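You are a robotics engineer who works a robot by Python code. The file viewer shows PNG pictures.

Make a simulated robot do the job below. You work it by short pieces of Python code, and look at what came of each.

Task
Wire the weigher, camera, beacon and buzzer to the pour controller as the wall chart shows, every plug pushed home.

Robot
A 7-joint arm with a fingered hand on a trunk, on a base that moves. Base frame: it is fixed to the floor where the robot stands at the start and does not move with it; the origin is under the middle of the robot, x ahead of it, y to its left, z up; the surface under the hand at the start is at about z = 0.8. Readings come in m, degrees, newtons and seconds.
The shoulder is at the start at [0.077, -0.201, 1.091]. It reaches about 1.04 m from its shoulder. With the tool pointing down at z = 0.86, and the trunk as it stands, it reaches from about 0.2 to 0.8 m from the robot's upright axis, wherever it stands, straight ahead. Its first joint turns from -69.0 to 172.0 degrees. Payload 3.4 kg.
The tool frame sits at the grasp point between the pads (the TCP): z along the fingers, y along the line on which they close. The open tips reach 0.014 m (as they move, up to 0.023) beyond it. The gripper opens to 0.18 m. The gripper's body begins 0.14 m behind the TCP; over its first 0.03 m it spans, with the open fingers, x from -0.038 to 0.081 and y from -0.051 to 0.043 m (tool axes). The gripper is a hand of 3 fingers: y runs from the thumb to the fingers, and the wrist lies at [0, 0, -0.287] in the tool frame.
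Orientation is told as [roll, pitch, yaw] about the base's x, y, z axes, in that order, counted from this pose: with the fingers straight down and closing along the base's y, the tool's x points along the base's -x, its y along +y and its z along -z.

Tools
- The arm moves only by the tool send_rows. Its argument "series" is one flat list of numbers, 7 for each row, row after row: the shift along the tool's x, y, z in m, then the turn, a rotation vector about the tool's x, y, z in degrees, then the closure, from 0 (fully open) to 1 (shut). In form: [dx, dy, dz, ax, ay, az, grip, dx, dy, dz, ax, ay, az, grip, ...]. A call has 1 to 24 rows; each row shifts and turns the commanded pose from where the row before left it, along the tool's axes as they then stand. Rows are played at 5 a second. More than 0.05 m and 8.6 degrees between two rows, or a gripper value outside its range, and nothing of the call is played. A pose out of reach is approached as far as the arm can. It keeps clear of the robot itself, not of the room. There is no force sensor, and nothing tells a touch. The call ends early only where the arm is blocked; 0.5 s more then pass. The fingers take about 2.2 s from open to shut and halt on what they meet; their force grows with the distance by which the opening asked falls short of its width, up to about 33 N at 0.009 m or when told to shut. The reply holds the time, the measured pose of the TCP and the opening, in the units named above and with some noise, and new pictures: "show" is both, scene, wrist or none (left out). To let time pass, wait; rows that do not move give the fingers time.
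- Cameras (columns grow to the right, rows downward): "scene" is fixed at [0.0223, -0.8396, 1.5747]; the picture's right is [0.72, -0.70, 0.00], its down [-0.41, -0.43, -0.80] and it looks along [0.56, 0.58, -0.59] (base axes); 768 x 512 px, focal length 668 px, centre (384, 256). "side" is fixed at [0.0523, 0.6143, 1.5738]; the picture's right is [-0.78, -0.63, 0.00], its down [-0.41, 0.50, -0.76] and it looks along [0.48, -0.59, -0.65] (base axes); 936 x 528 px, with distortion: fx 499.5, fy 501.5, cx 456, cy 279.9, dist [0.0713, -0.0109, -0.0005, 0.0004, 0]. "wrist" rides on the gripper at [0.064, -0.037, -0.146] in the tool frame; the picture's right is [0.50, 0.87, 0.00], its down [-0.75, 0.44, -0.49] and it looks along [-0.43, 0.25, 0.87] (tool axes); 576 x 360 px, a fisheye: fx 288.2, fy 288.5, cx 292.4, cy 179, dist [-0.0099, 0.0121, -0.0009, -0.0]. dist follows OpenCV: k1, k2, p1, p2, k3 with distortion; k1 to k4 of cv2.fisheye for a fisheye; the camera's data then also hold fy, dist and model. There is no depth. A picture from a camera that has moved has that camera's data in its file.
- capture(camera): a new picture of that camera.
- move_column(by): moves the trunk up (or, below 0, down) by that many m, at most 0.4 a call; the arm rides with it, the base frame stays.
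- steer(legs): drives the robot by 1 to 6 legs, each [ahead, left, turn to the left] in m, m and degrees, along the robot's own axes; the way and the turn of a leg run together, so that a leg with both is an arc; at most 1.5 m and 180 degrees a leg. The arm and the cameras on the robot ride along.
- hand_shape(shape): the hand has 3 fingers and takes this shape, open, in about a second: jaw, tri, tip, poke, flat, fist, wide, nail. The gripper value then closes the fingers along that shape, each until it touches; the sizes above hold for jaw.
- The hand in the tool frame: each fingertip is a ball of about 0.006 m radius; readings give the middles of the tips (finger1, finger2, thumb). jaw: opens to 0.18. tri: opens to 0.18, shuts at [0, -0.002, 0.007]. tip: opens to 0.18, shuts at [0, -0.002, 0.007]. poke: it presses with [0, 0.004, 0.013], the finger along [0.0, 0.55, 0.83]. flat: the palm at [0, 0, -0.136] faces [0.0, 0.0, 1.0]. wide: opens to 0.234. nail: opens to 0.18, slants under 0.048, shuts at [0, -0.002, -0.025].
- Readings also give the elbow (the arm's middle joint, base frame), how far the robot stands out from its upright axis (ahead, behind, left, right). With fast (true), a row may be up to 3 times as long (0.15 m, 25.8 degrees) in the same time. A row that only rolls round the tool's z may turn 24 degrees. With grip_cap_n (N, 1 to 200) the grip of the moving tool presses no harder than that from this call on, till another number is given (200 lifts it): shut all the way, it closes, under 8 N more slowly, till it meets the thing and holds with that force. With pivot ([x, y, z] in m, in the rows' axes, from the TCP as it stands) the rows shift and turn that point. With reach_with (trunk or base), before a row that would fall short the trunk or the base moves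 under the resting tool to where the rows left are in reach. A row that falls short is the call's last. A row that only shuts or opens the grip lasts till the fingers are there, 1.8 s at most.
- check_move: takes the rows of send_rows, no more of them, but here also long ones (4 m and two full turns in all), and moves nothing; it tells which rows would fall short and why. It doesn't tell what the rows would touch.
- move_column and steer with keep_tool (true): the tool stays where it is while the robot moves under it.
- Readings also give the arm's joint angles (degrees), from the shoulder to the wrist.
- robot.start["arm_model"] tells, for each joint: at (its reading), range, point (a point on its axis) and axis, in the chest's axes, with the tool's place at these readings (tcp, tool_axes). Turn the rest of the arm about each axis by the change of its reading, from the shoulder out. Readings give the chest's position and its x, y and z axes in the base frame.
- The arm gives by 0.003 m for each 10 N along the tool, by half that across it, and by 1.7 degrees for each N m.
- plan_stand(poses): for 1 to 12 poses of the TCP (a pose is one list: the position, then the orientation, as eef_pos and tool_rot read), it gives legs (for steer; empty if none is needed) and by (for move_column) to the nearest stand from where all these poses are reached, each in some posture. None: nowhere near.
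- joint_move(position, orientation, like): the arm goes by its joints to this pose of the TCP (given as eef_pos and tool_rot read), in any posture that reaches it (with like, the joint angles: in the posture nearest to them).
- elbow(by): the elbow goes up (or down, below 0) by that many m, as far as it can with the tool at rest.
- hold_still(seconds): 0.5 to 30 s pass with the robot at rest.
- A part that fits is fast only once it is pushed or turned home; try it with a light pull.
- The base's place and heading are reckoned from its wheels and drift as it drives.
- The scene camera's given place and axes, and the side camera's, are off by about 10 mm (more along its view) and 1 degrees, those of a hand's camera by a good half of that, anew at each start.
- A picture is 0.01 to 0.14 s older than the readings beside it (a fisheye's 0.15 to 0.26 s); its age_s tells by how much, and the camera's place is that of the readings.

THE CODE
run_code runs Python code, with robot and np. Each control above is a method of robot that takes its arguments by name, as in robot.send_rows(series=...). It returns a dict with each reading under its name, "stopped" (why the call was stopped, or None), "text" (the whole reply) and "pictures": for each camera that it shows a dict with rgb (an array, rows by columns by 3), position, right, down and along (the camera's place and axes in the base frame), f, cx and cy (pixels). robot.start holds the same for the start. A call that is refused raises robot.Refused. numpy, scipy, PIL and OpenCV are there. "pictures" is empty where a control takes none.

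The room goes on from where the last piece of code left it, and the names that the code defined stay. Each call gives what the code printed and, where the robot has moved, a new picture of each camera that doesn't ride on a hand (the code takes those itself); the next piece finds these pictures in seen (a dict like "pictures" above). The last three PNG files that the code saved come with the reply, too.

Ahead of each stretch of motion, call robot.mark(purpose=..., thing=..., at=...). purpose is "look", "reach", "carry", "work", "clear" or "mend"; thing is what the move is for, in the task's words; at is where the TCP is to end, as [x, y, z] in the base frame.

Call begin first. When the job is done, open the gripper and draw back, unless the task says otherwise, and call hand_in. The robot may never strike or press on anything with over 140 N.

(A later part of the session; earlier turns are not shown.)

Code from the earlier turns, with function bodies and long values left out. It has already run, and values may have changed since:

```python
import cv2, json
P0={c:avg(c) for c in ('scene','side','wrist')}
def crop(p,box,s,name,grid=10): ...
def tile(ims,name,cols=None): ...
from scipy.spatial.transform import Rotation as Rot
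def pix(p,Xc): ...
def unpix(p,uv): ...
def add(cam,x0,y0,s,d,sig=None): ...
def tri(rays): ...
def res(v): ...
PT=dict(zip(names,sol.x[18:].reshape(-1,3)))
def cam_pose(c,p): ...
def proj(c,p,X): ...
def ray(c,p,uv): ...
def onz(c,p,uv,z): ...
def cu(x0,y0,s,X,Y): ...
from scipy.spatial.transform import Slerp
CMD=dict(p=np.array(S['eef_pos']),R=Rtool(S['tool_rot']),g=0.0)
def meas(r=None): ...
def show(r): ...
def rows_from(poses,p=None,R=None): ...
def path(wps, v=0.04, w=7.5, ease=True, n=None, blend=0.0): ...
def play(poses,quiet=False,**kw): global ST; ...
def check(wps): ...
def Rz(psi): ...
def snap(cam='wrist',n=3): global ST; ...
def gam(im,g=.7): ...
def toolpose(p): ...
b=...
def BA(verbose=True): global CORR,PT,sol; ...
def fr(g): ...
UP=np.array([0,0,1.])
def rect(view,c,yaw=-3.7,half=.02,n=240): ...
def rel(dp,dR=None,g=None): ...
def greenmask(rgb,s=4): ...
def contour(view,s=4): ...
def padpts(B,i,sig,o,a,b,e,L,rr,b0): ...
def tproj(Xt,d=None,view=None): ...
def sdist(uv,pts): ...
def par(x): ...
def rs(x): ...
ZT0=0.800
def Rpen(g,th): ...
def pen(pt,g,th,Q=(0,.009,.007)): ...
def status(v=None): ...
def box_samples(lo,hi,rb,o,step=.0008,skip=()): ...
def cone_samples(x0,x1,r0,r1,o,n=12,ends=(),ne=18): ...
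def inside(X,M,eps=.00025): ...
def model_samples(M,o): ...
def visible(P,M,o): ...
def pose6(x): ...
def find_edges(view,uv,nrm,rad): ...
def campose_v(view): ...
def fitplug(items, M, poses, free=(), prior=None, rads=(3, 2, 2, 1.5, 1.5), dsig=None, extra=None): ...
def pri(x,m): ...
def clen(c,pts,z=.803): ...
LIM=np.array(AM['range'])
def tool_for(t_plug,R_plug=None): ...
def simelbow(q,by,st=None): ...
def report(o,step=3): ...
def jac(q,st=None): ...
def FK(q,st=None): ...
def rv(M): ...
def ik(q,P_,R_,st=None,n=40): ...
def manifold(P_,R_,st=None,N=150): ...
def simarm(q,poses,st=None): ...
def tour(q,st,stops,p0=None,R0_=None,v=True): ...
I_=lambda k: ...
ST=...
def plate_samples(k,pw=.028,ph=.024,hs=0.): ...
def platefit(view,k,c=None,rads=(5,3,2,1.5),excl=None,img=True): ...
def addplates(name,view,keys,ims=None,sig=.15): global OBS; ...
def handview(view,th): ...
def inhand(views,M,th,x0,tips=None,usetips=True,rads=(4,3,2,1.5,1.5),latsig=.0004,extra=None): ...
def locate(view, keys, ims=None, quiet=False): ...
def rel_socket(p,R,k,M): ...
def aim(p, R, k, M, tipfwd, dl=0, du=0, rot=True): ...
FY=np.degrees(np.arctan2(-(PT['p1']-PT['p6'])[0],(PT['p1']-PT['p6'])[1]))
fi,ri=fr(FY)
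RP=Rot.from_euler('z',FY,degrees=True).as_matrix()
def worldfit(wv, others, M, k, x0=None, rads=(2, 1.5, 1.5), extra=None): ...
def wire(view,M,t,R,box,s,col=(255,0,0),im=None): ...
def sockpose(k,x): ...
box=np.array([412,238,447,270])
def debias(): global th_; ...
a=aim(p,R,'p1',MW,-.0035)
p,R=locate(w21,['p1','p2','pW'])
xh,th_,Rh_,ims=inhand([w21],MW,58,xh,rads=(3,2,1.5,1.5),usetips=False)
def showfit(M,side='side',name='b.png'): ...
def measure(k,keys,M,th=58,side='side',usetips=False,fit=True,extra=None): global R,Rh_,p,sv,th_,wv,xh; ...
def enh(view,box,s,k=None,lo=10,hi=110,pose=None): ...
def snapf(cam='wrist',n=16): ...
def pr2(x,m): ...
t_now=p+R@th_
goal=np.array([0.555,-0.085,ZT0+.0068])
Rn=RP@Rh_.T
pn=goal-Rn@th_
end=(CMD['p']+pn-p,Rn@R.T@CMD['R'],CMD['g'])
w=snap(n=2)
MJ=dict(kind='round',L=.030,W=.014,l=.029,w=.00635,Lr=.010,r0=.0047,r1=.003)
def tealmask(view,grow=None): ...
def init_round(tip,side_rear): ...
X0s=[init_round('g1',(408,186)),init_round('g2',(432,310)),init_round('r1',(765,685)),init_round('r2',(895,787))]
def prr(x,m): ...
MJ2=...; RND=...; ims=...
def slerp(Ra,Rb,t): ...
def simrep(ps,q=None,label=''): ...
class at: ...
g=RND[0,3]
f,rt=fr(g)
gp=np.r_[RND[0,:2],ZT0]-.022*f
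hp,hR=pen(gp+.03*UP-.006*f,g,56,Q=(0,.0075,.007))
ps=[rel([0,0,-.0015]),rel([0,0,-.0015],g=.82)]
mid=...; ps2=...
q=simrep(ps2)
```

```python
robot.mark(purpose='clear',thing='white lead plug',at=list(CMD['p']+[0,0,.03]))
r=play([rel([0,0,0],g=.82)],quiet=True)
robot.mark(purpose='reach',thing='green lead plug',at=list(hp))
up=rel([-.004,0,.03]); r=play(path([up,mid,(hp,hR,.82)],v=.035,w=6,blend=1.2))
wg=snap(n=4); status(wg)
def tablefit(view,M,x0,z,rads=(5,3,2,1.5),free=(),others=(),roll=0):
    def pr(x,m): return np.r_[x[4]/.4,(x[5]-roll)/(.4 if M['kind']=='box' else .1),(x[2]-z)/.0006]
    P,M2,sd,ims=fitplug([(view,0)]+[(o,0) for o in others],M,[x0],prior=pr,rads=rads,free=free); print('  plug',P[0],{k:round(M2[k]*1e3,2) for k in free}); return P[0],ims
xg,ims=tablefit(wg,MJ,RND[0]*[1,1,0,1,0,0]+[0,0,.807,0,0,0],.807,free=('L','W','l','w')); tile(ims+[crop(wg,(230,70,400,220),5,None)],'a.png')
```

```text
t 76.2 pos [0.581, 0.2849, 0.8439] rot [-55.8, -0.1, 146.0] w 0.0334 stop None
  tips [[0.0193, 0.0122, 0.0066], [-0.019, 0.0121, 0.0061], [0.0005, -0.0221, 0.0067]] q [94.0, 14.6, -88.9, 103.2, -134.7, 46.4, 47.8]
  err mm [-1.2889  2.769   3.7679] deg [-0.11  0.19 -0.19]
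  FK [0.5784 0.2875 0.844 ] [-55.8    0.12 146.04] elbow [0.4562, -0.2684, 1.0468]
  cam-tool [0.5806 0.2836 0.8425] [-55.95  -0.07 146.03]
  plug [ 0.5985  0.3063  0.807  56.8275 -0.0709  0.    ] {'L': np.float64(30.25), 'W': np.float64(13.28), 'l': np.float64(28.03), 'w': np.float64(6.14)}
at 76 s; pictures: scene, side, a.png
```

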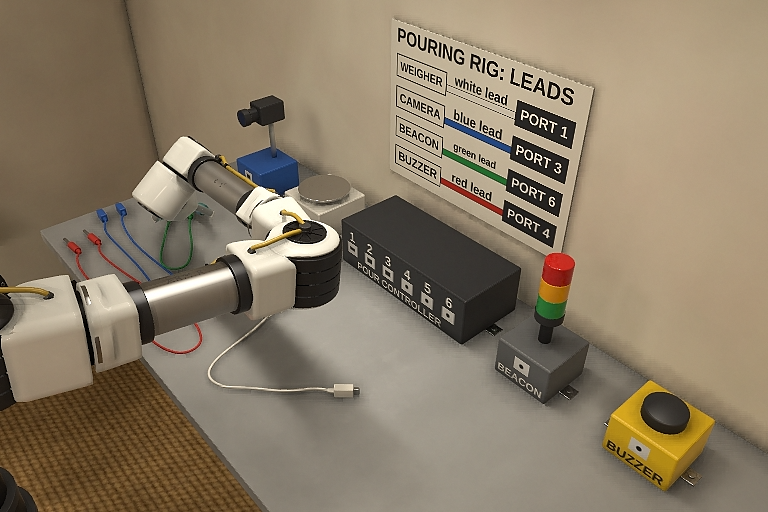

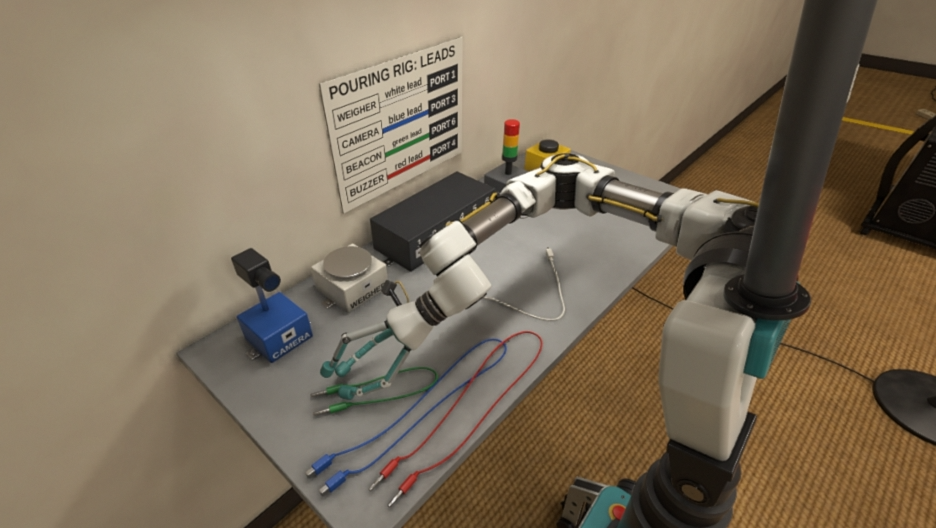

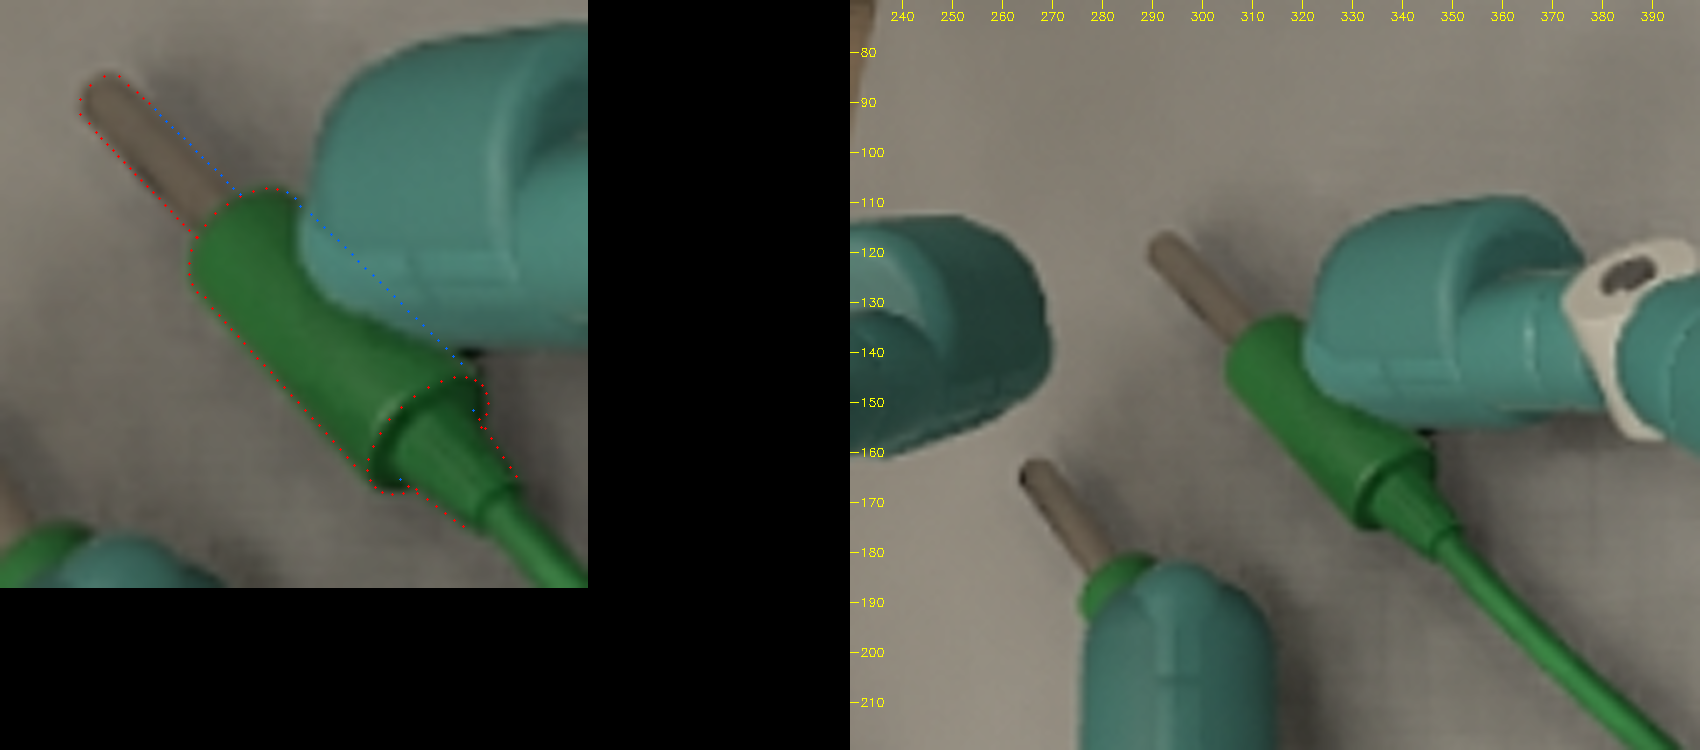

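```python
import inspect
MJ.update(L=.0302,W=.0135,l=.028,w=.00615)
wv=snap(n=3); sv=snap('side',3); cv=snap('scene',3)
from PIL import Image
Image.fromarray(wv['rgb']).resize((1152,720),Image.LANCZOS).save('a.png')
Image.fromarray(sv['rgb']).resize((1872,1056),Image.LANCZOS).save('b.png')
Image.fromarray(cv['rgb']).resize((1536,1024),Image.LANCZOS).save('c.png')
print(ST['fingertips'],ST['eef_pos'],ST['tool_rot'])
```

```text
[[0.0193, 0.0122, 0.0066], [-0.019, 0.0121, 0.0061], [0.0005, -0.0221, 0.0067]] [0.581, 0.2849, 0.8439] [-55.8, -0.1, 146.0]
at 76 s; pictures: a.png, b.png, c.png
```

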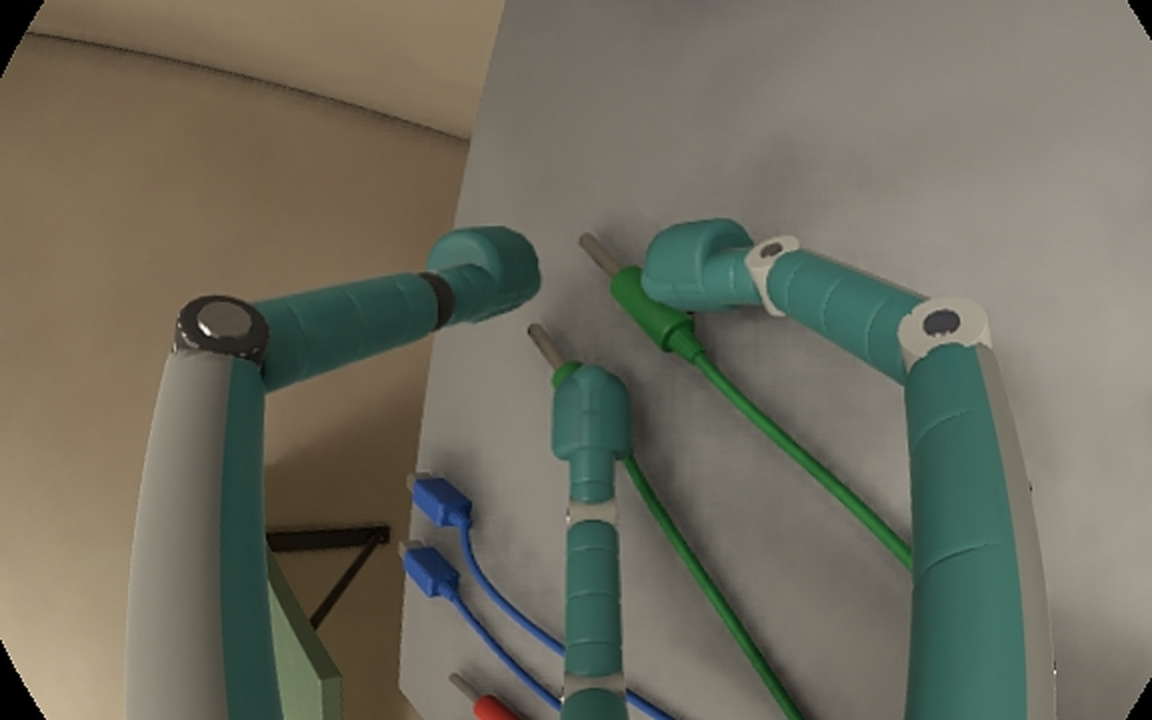

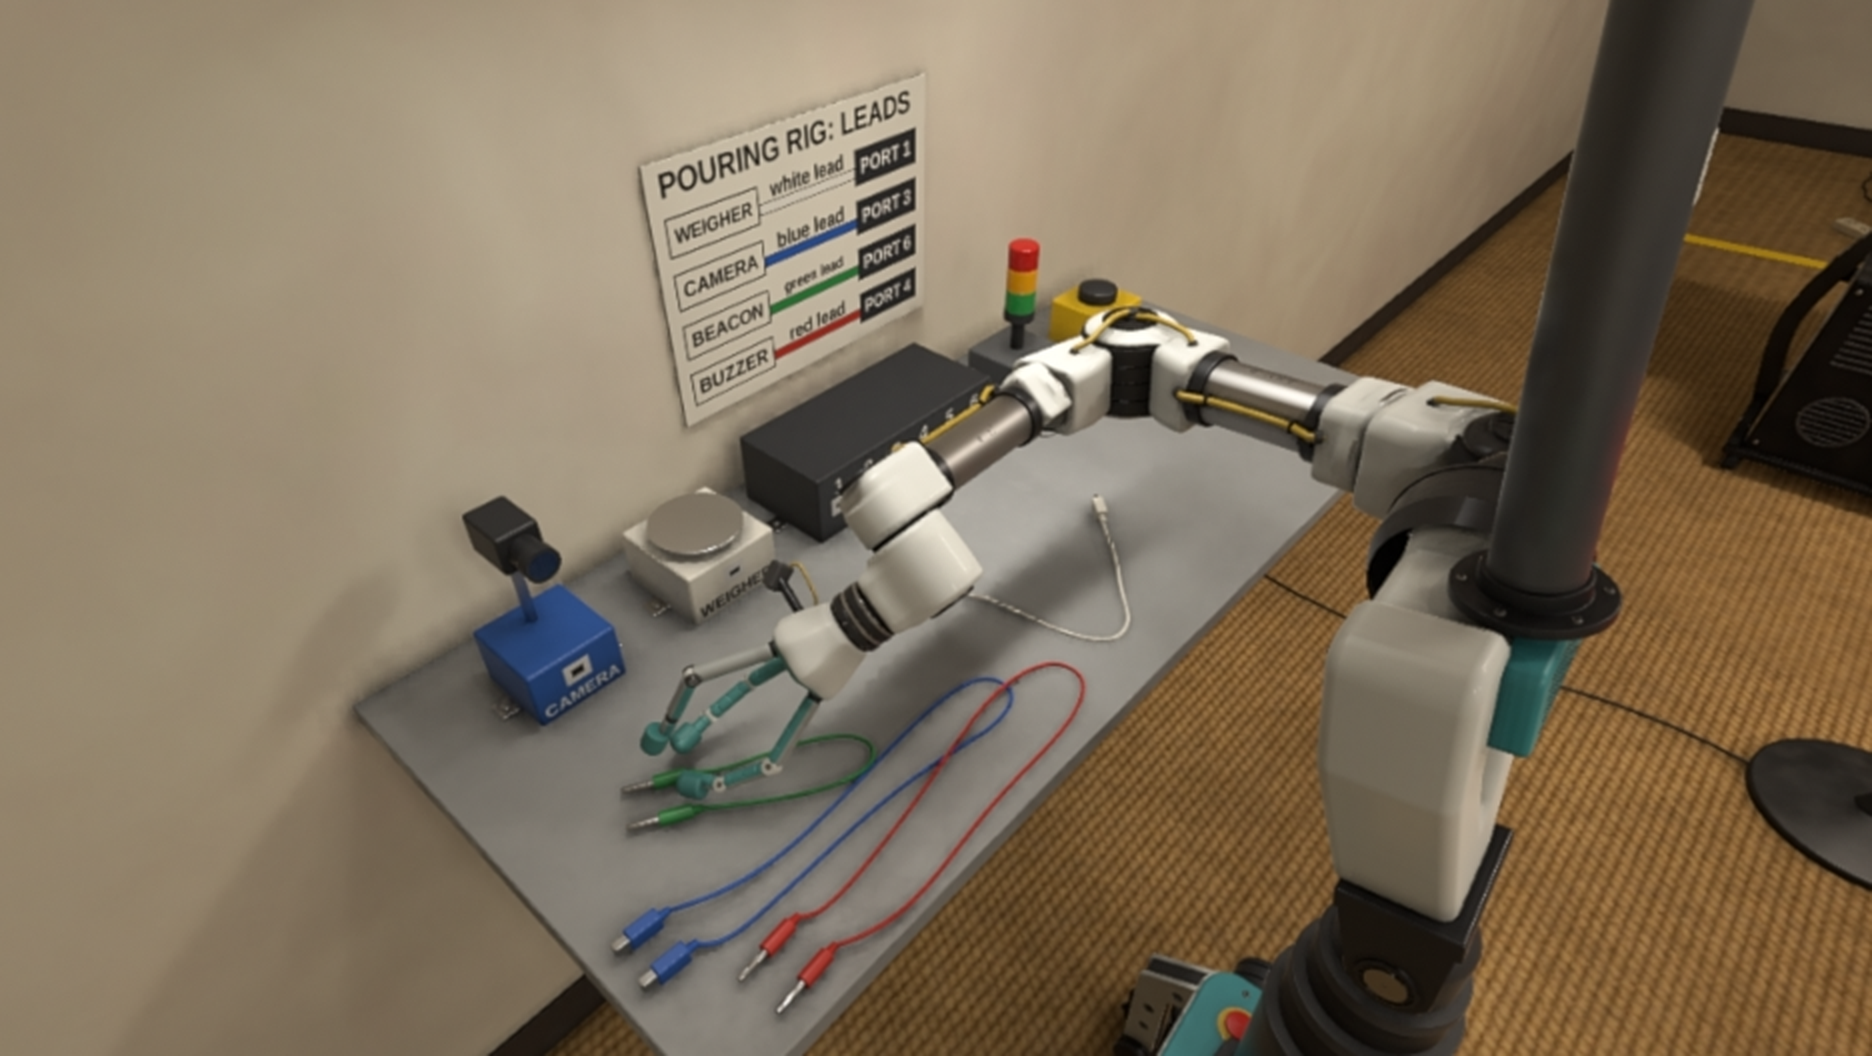

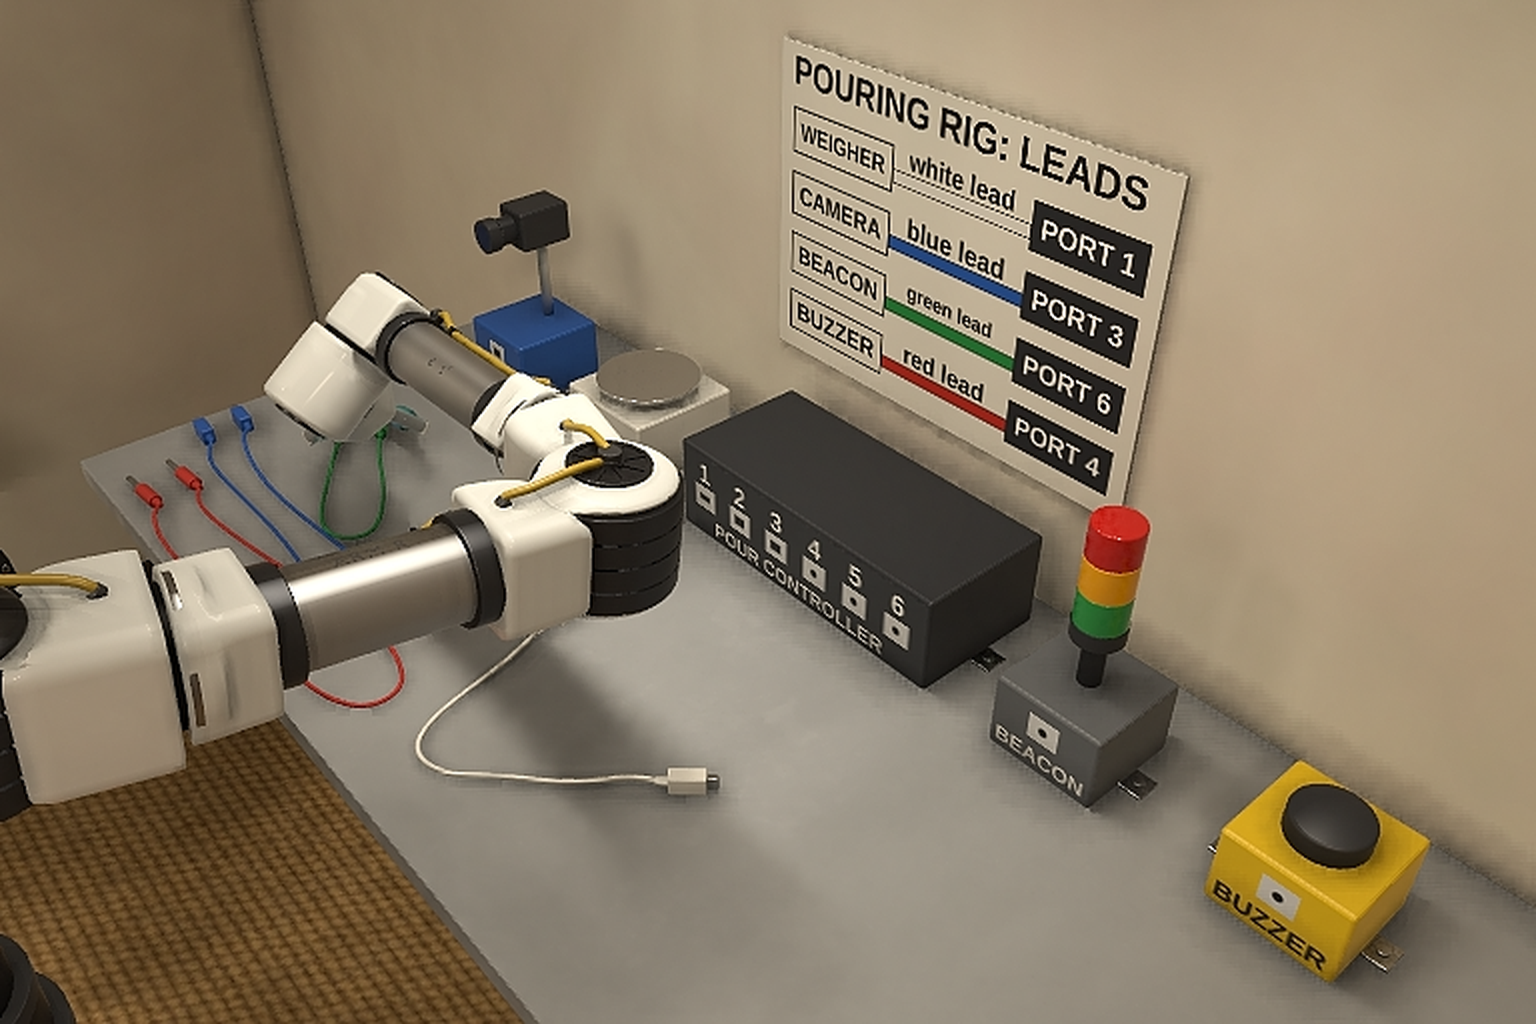

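```python
wg=snap(n=8); pt_,Rt_=toolpose(wg); off=pt_-CMD['p']; print('off',off*1e3,Rot.from_matrix(Rt_@CMD['R'].T).as_rotvec(degrees=True))
xg,ims=tablefit(wg,MJ,xg,.8067)
f_,r_=fr(xg[3]); ball=np.r_[(xg[:3]-.022*f_)[:2],.8058]
def yq(g): return .003+(1-g)*.0506
def penq(ball,gam,th,g,off=0): 
    p_,R_=pen(ball,gam,th,Q=(0,yq(g),.0065)); return (p_-off,R_,g)
offg=off*np.array([1,1,.8]); gam=xg[3]-.2
tg=penq(ball,gam,56,.82,offg); print(tg[0],CMD['p'])
robot.mark(purpose='reach',thing='green lead plug',at=[float(x) for x in tg[0]])
ps=path([tg],v=.008); simrep(ps); r=play(ps+[ps[-1]])
wv=snap(n=5); print('ball mid',toolpose(wv)[0]+toolpose(wv)[1]@np.mean(ST['fingertips'][:2],0),'target',ball)
x2,ims=tablefit(wv,MJ,xg,.8067); tile([crop(wv,[230,70,380,220],5,None,0)]+ims[:1],'a.png')
```

```text
off [-1.6648  1.4409  2.3348] [-0.0059  0.0888 -0.1588]
  plug [ 0.5985  0.3065  0.8066 56.8334 -0.1466 -0.    ] {}
[0.5889 0.2878 0.8176] [0.5823 0.2821 0.8401]
 6 rows end [  92.   15.  -90.  100. -136.   43.   46.] elb [ 0.45 -0.27  1.03] low 1.03 marg [ 76.  38.  57.  41.  28.  70. 125.] err 0.0 dq 1.0
t 77.9 pos [0.5876, 0.2894, 0.8192] rot [-55.9, -0.3, 146.5] w 0.0333 stop None
  tips [[0.0192, 0.0112, 0.0073], [-0.0203, 0.0107, 0.0071], [0.0005, -0.0221, 0.0067]] q [91.8, 14.0, -89.8, 100.5, -135.8, 43.8, 46.1]
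  err mm [-1.2811  1.6077  1.5951] deg [ 0.08  0.31 -0.13]
ball mid [0.5883 0.2891 0.8058] target [0.5865 0.2881 0.8058]
  plug [ 0.5997  0.3063  0.8069 56.6209 -0.2781  0.    ] {}
at 78 s; pictures: scene, side, a.png
```

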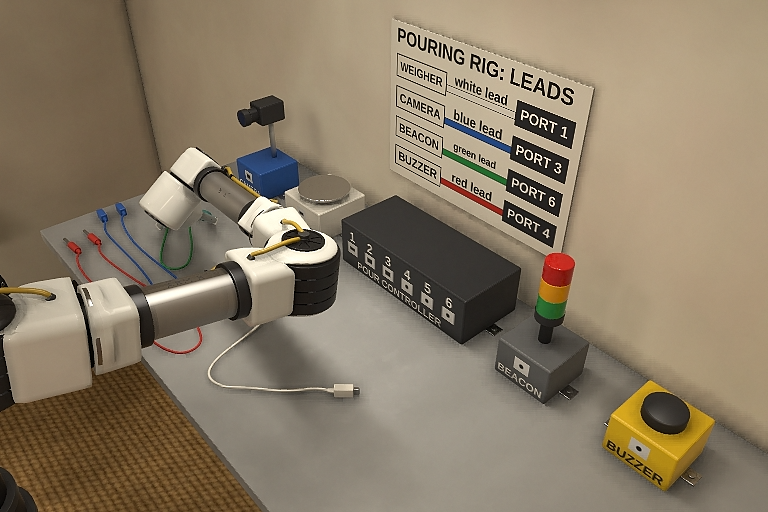

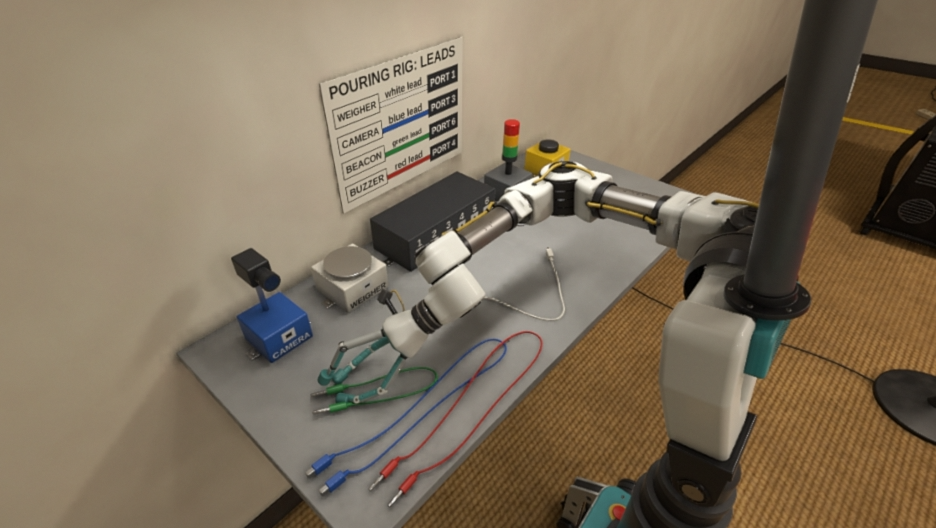

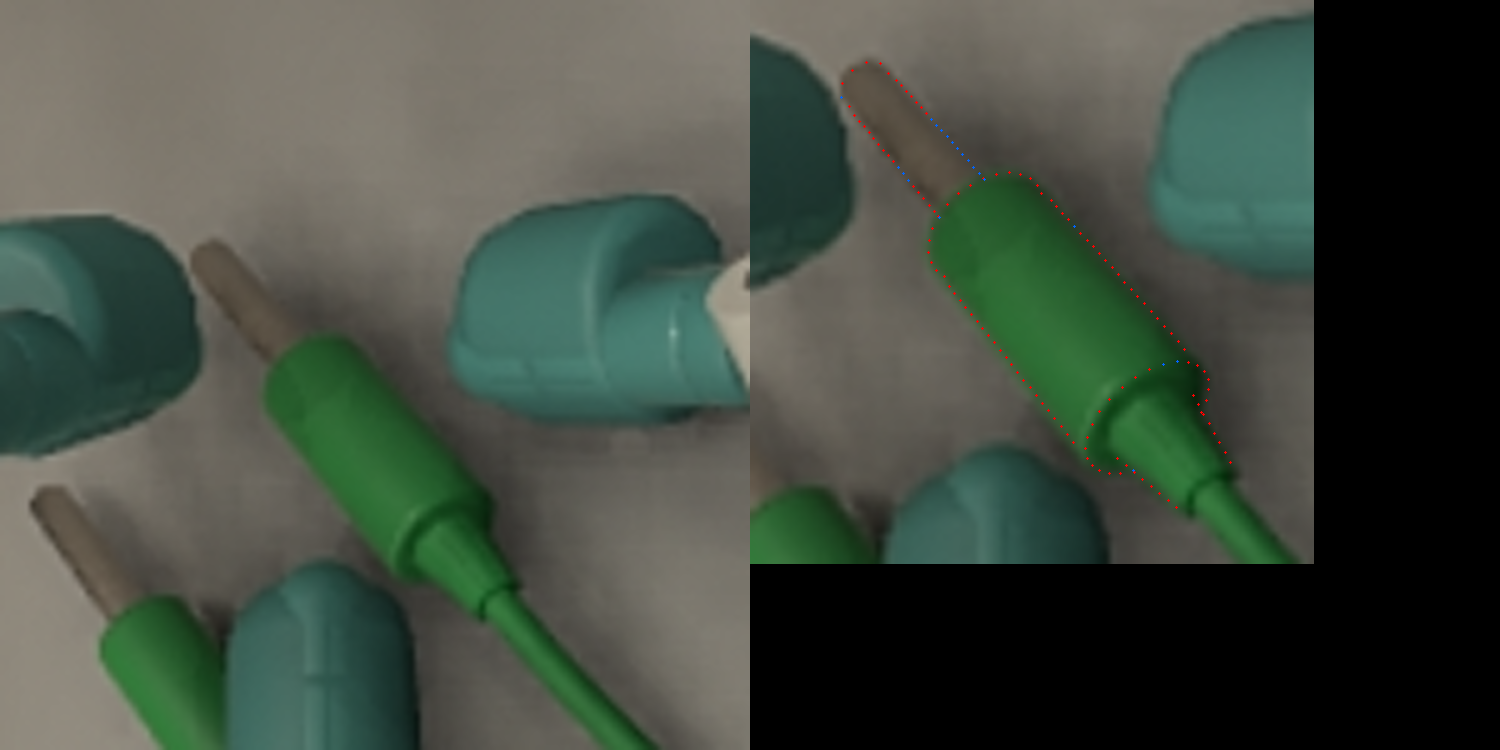

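```python
ps=[penq(ball-.0005*f_+np.array([0,0,dz]),gam,56,g,offg) for g,dz in [(.855,.0005),(.89,.0005),(.925,.0005),(.925,.0005),(.925,.0005)]]
r=play(ps,grip_cap_n=7)
wv=snap(n=5); print('ball mid',toolpose(wv)[0]+toolpose(wv)[1]@np.mean(ST['fingertips'][:2],0))
xh,th_,Rh_,ims=inhand([wv],MJ,56,np.array([.022,0,-.008,0,0,0])); tile([crop(wv,[230,70,380,220],5,None,0)]+ims[:1],'a.png')
```

```text
t 79.4 pos [0.588, 0.2868, 0.8153] rot [-55.9, -0.3, 146.5] w 0.0141 stop None
  tips [[0.011, 0.003, 0.0062], [-0.0117, 0.003, 0.0057], [0.0008, -0.0079, 0.0051]] q [91.2, 14.4, -89.9, 100.9, -136.6, 43.8, 46.4]
  err mm [1.0265 1.9076 1.5998] deg [ 0.08  0.31 -0.13]
ball mid [0.5876 0.2893 0.8081]
in hand [24.56 -0.58 -7.66] [-2.5 -3.   0. ] sd [0.75 0.33 0.71] [0.3 0.5 0.1]
 balls in plug frame [[-20.5, -11.3, 2.8], [-21.9, 11.3, 3.1], [-15.3, -0.9, 12.2]]
at 79 s; pictures: scene, side, a.png
```

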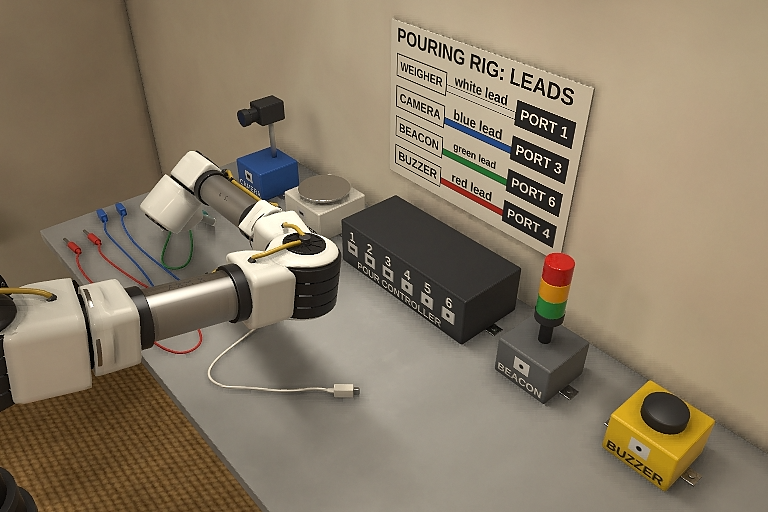

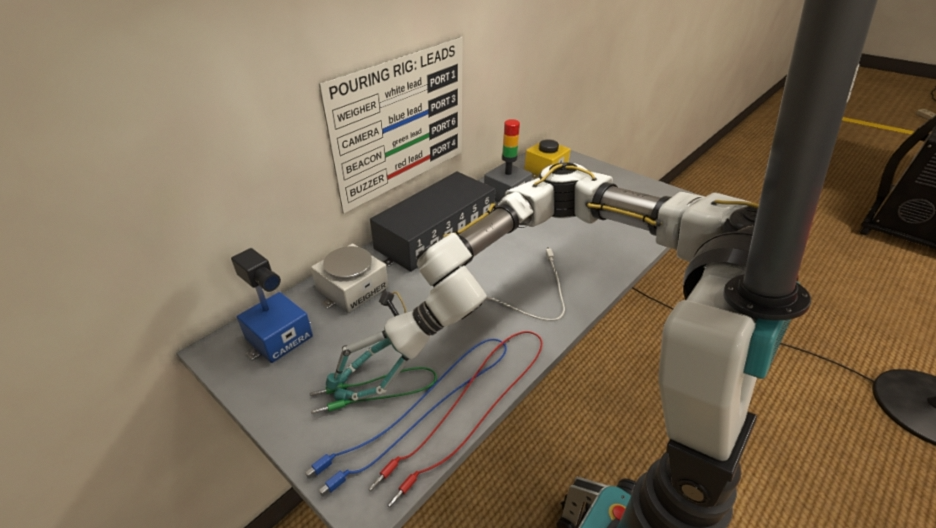

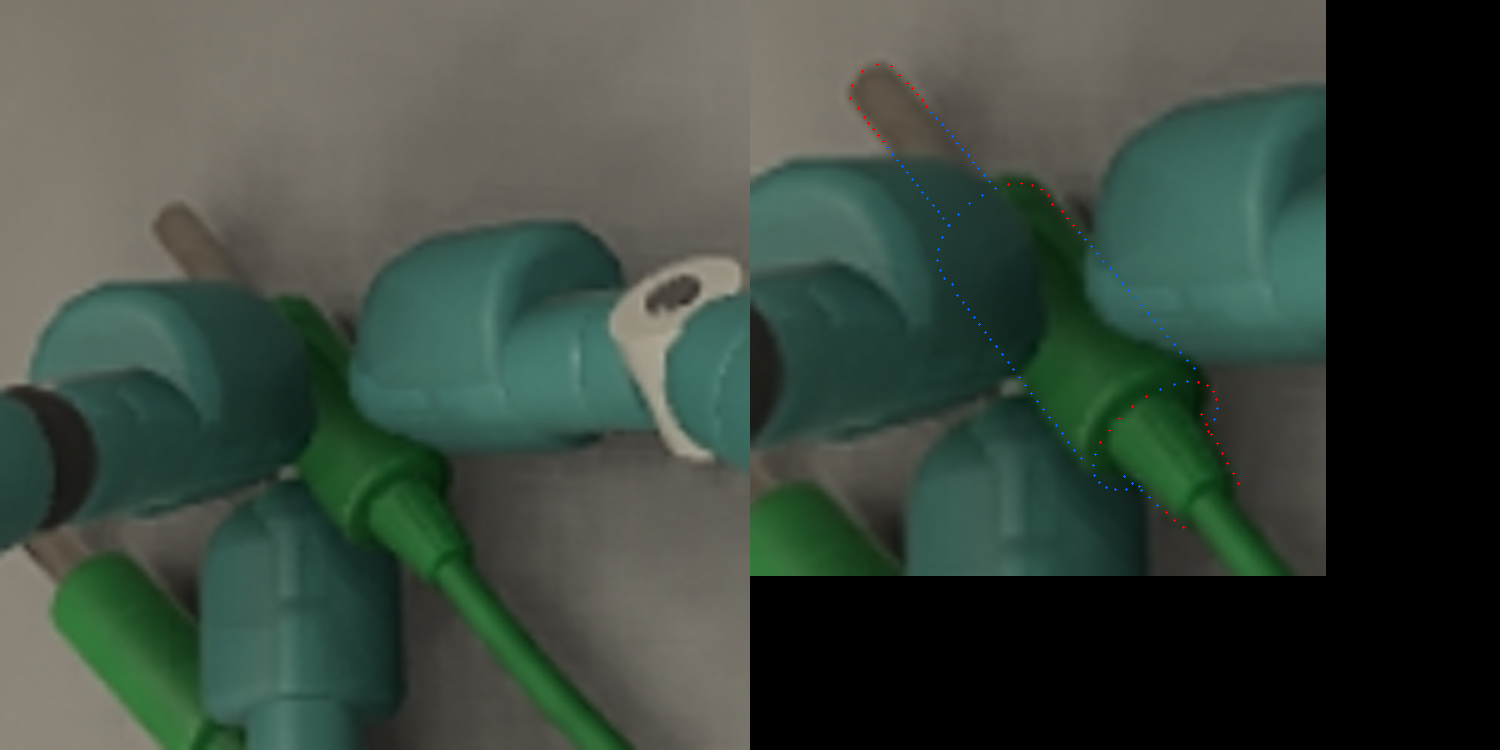

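```python
wv=snap(n=8); print(wv['rd'][-1]['fingertips'],wv['rd'][-1]['gripper_width'],wv['rd'][-1]['clock'])
t2,R2=pose6(x2); box=np.array([250,100,340,195])
a=wire(wv,MJ,t2,R2,box,8); b=wire(wv,MJ,t2+.002*UP,R2,box,8); tile([a,b],'a.png')
pt_,Rt_=toolpose(wv); print((np.array(ST['fingertips'])@Rt_.T+pt_-t2)@R2*1e3)
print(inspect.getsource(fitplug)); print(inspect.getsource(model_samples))
```

```text
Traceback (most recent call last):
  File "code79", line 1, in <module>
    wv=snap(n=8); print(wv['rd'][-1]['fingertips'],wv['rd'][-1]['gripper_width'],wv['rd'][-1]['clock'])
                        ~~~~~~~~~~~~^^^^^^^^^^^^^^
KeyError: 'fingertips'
at 79 s; pictures: none, as the robot has not moved
```

```python
print(wv['rd'][-1])
t2,R2=pose6(x2); box=np.array([250,100,340,195])
a=wire(wv,MJ,t2,R2,box,8); b=wire(wv,MJ,t2+.002*UP,R2,box,8); tile([a,b],'a.png')
pt_,Rt_=toolpose(wv); print((np.array(ST['fingertips'])@Rt_.T+pt_-t2)@R2*1e3)
```

```text
{'stopped': None, 'taken': ''}
[[-20.7108 -10.6367   1.0658]
 [-21.0843  12.0618   1.4882]
 [-15.4488  -0.5054  10.7471]]
at 79 s; pictures: a.png
```

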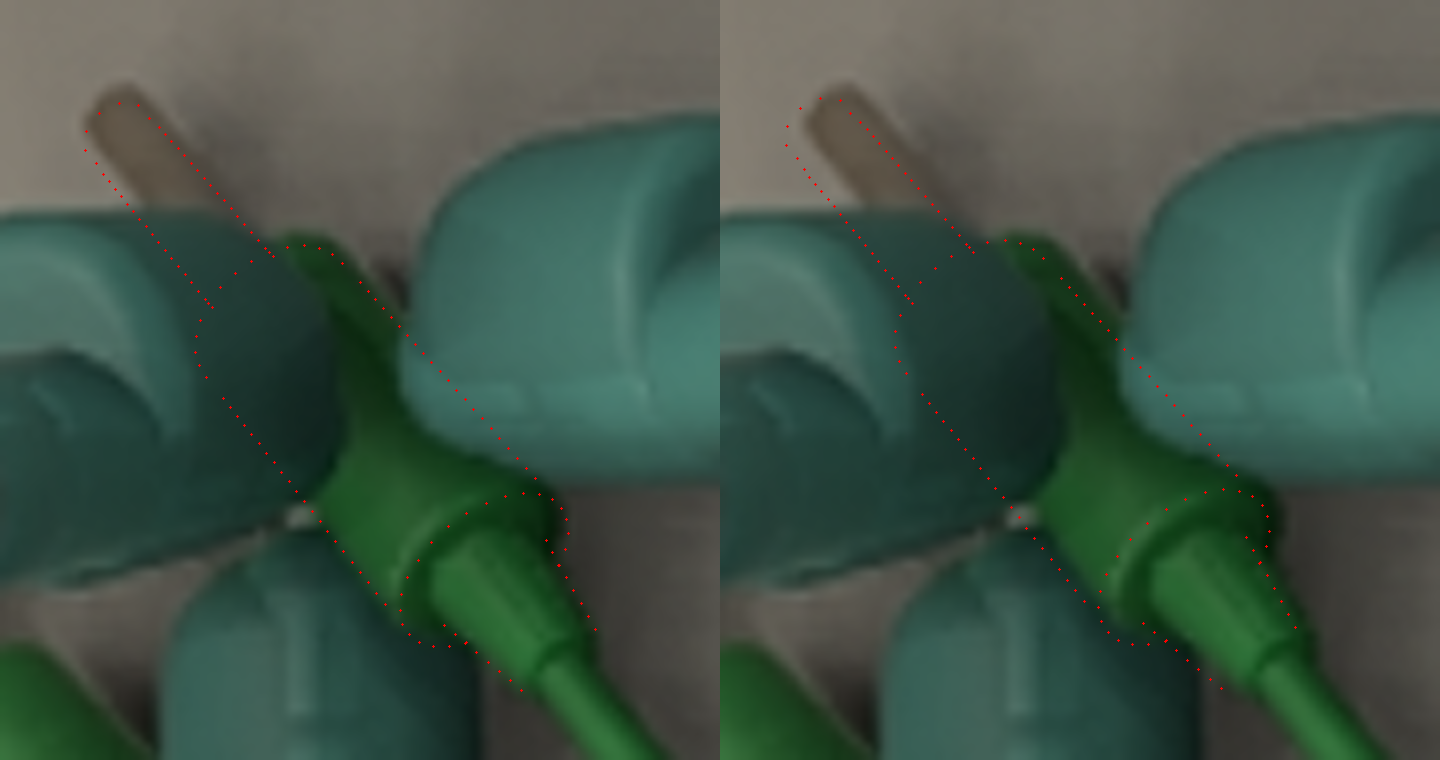

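```python
robot.mark(purpose='carry',thing='green lead plug to the beacon',at=[float(x) for x in PT['pB']-.03*fi])
ps=path([rel([0,0,.02])],v=.005); r=play(ps)
wv=snap(n=5); sv=snap('side',4)
xh,th_,Rh_,ims=inhand([wv],MJ,56,np.array([.025,0,-.007,0,0,0]),rads=(6,4,3,2,1.5,1.5)); u=proj('side',sv,meas()[0])[0].astype(int)
tile([crop(wv,[230,70,380,220],5,None,0)]+ims[:1]+[crop(sv,[u[0]-30,u[1]-30,u[0]+30,u[1]+30],8,None,0)],'a.png',2)
```

```text
t 81.2 pos [0.5862, 0.2882, 0.8343] rot [-55.9, -0.3, 146.5] w 0.014 stop None
  tips [[0.012, 0.0071, 0.0072], [-0.0118, 0.0069, 0.0076], [0.0006, -0.013, 0.0077]] q [93.2, 14.3, -89.3, 101.4, -134.4, 44.7, 46.3]
  err mm [-0.7735  3.3076  0.5998] deg [ 0.08  0.31 -0.13]
in hand [ 25.61   0.63 -14.64] [ 2.  8. -0.] sd [0.86 0.42 0.84] [0.8 1.4 0.1]
 balls in plug frame [[-24.5, -11.8, 1.3], [-23.2, 12.0, 1.5], [-14.8, -0.8, 19.2]]
at 81 s; pictures: scene, side, a.png
```

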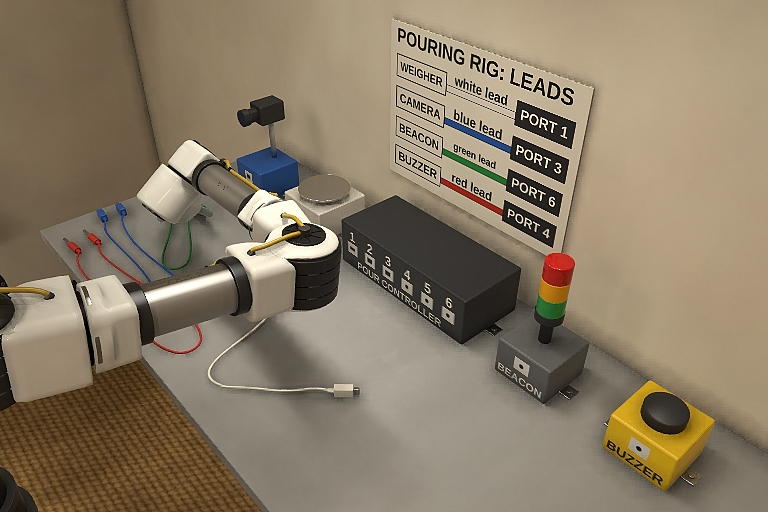

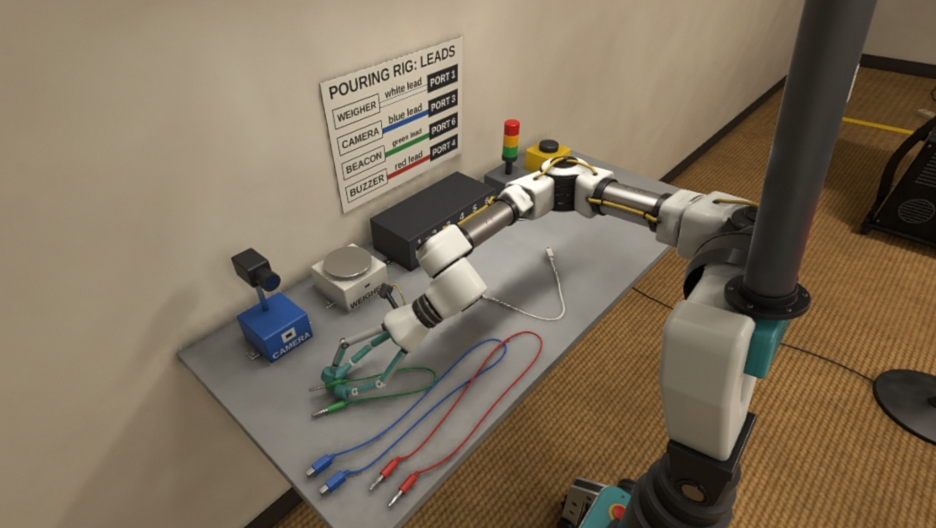

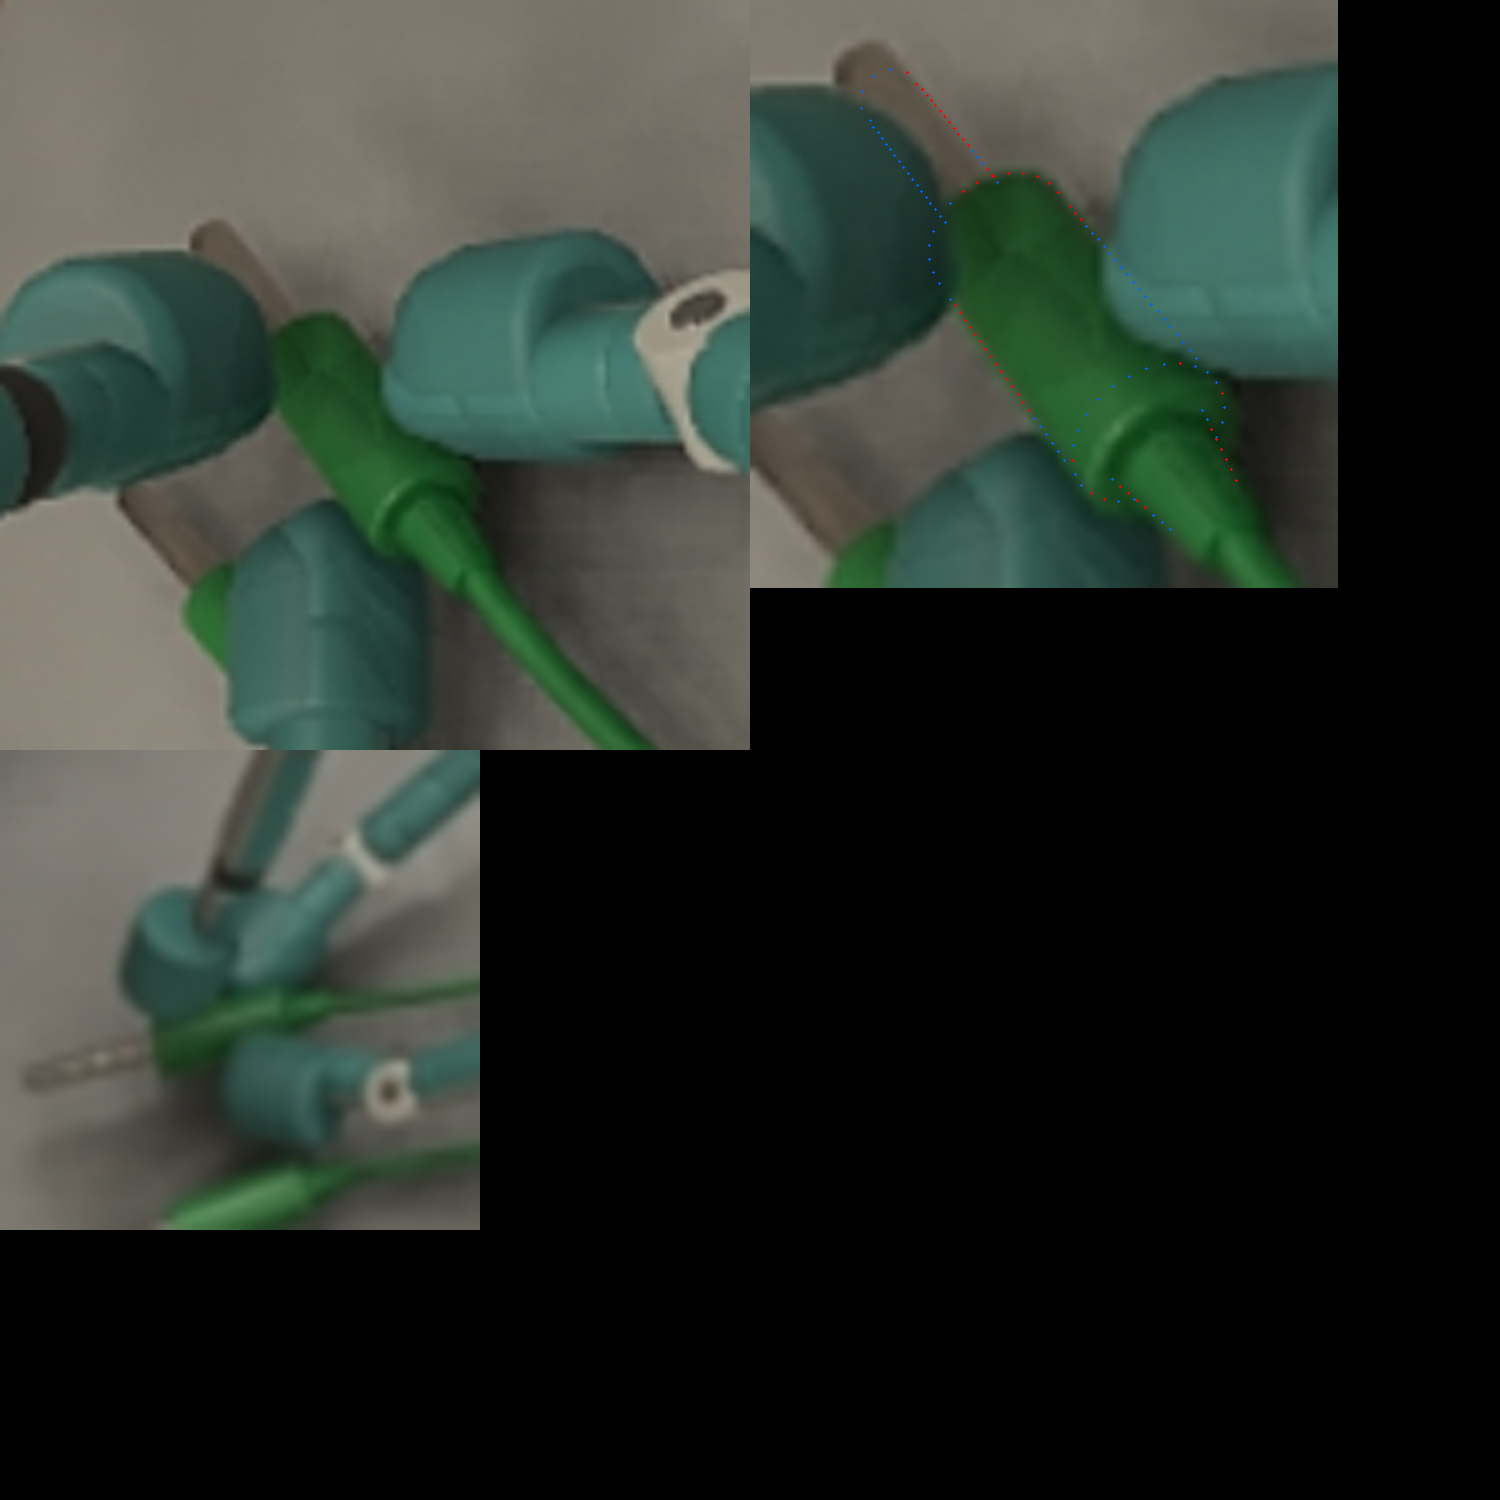

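```python
wv=snap(n=8); sv=snap('side',10)
best=[]
for x0 in ([.025,0,-.012,0,2,0],[.024,0,-.010,0,0,0],[.025,0,-.012,0,5,0],[.024,0,-.011,0,-2,0]):
    xh,th_,Rh_,ims=inhand([wv],MJ,56,np.array(x0),rads=(3,2,1.5,1.5)); best.append((xh,ims[0]))
tile([b[1] for b in best],'a.png',2)
```

```text
in hand [ 23.74  -0.55 -12.12] [-1.3  1.   0. ] sd [0.66 0.31 0.62] [0.4 0.5 0.1]
 balls in plug frame [[-21.5, -12.0, 1.8], [-21.6, 11.8, 1.8], [-10.4, -0.3, 18.4]]
in hand [ 23.74  -0.55 -12.12] [-1.3  1.   0. ] sd [0.66 0.31 0.62] [0.4 0.5 0.1]
 balls in plug frame [[-21.5, -12.0, 1.8], [-21.6, 11.8, 1.8], [-10.4, -0.3, 18.4]]
in hand [ 23.74  -0.55 -12.12] [-1.3  1.   0. ] sd [0.66 0.31 0.62] [0.4 0.5 0.1]
 balls in plug frame [[-21.5, -12.0, 1.8], [-21.6, 11.8, 1.8], [-10.4, -0.3, 18.4]]
in hand [ 23.77  -0.54 -12.15] [-1.3  1.   0. ] sd [0.65 0.3  0.62] [0.4 0.5 0.1]
 balls in plug frame [[-21.5, -12.0, 1.9], [-21.6, 11.8, 1.8], [-10.4, -0.3, 18.4]]
at 81 s; pictures: a.png
```

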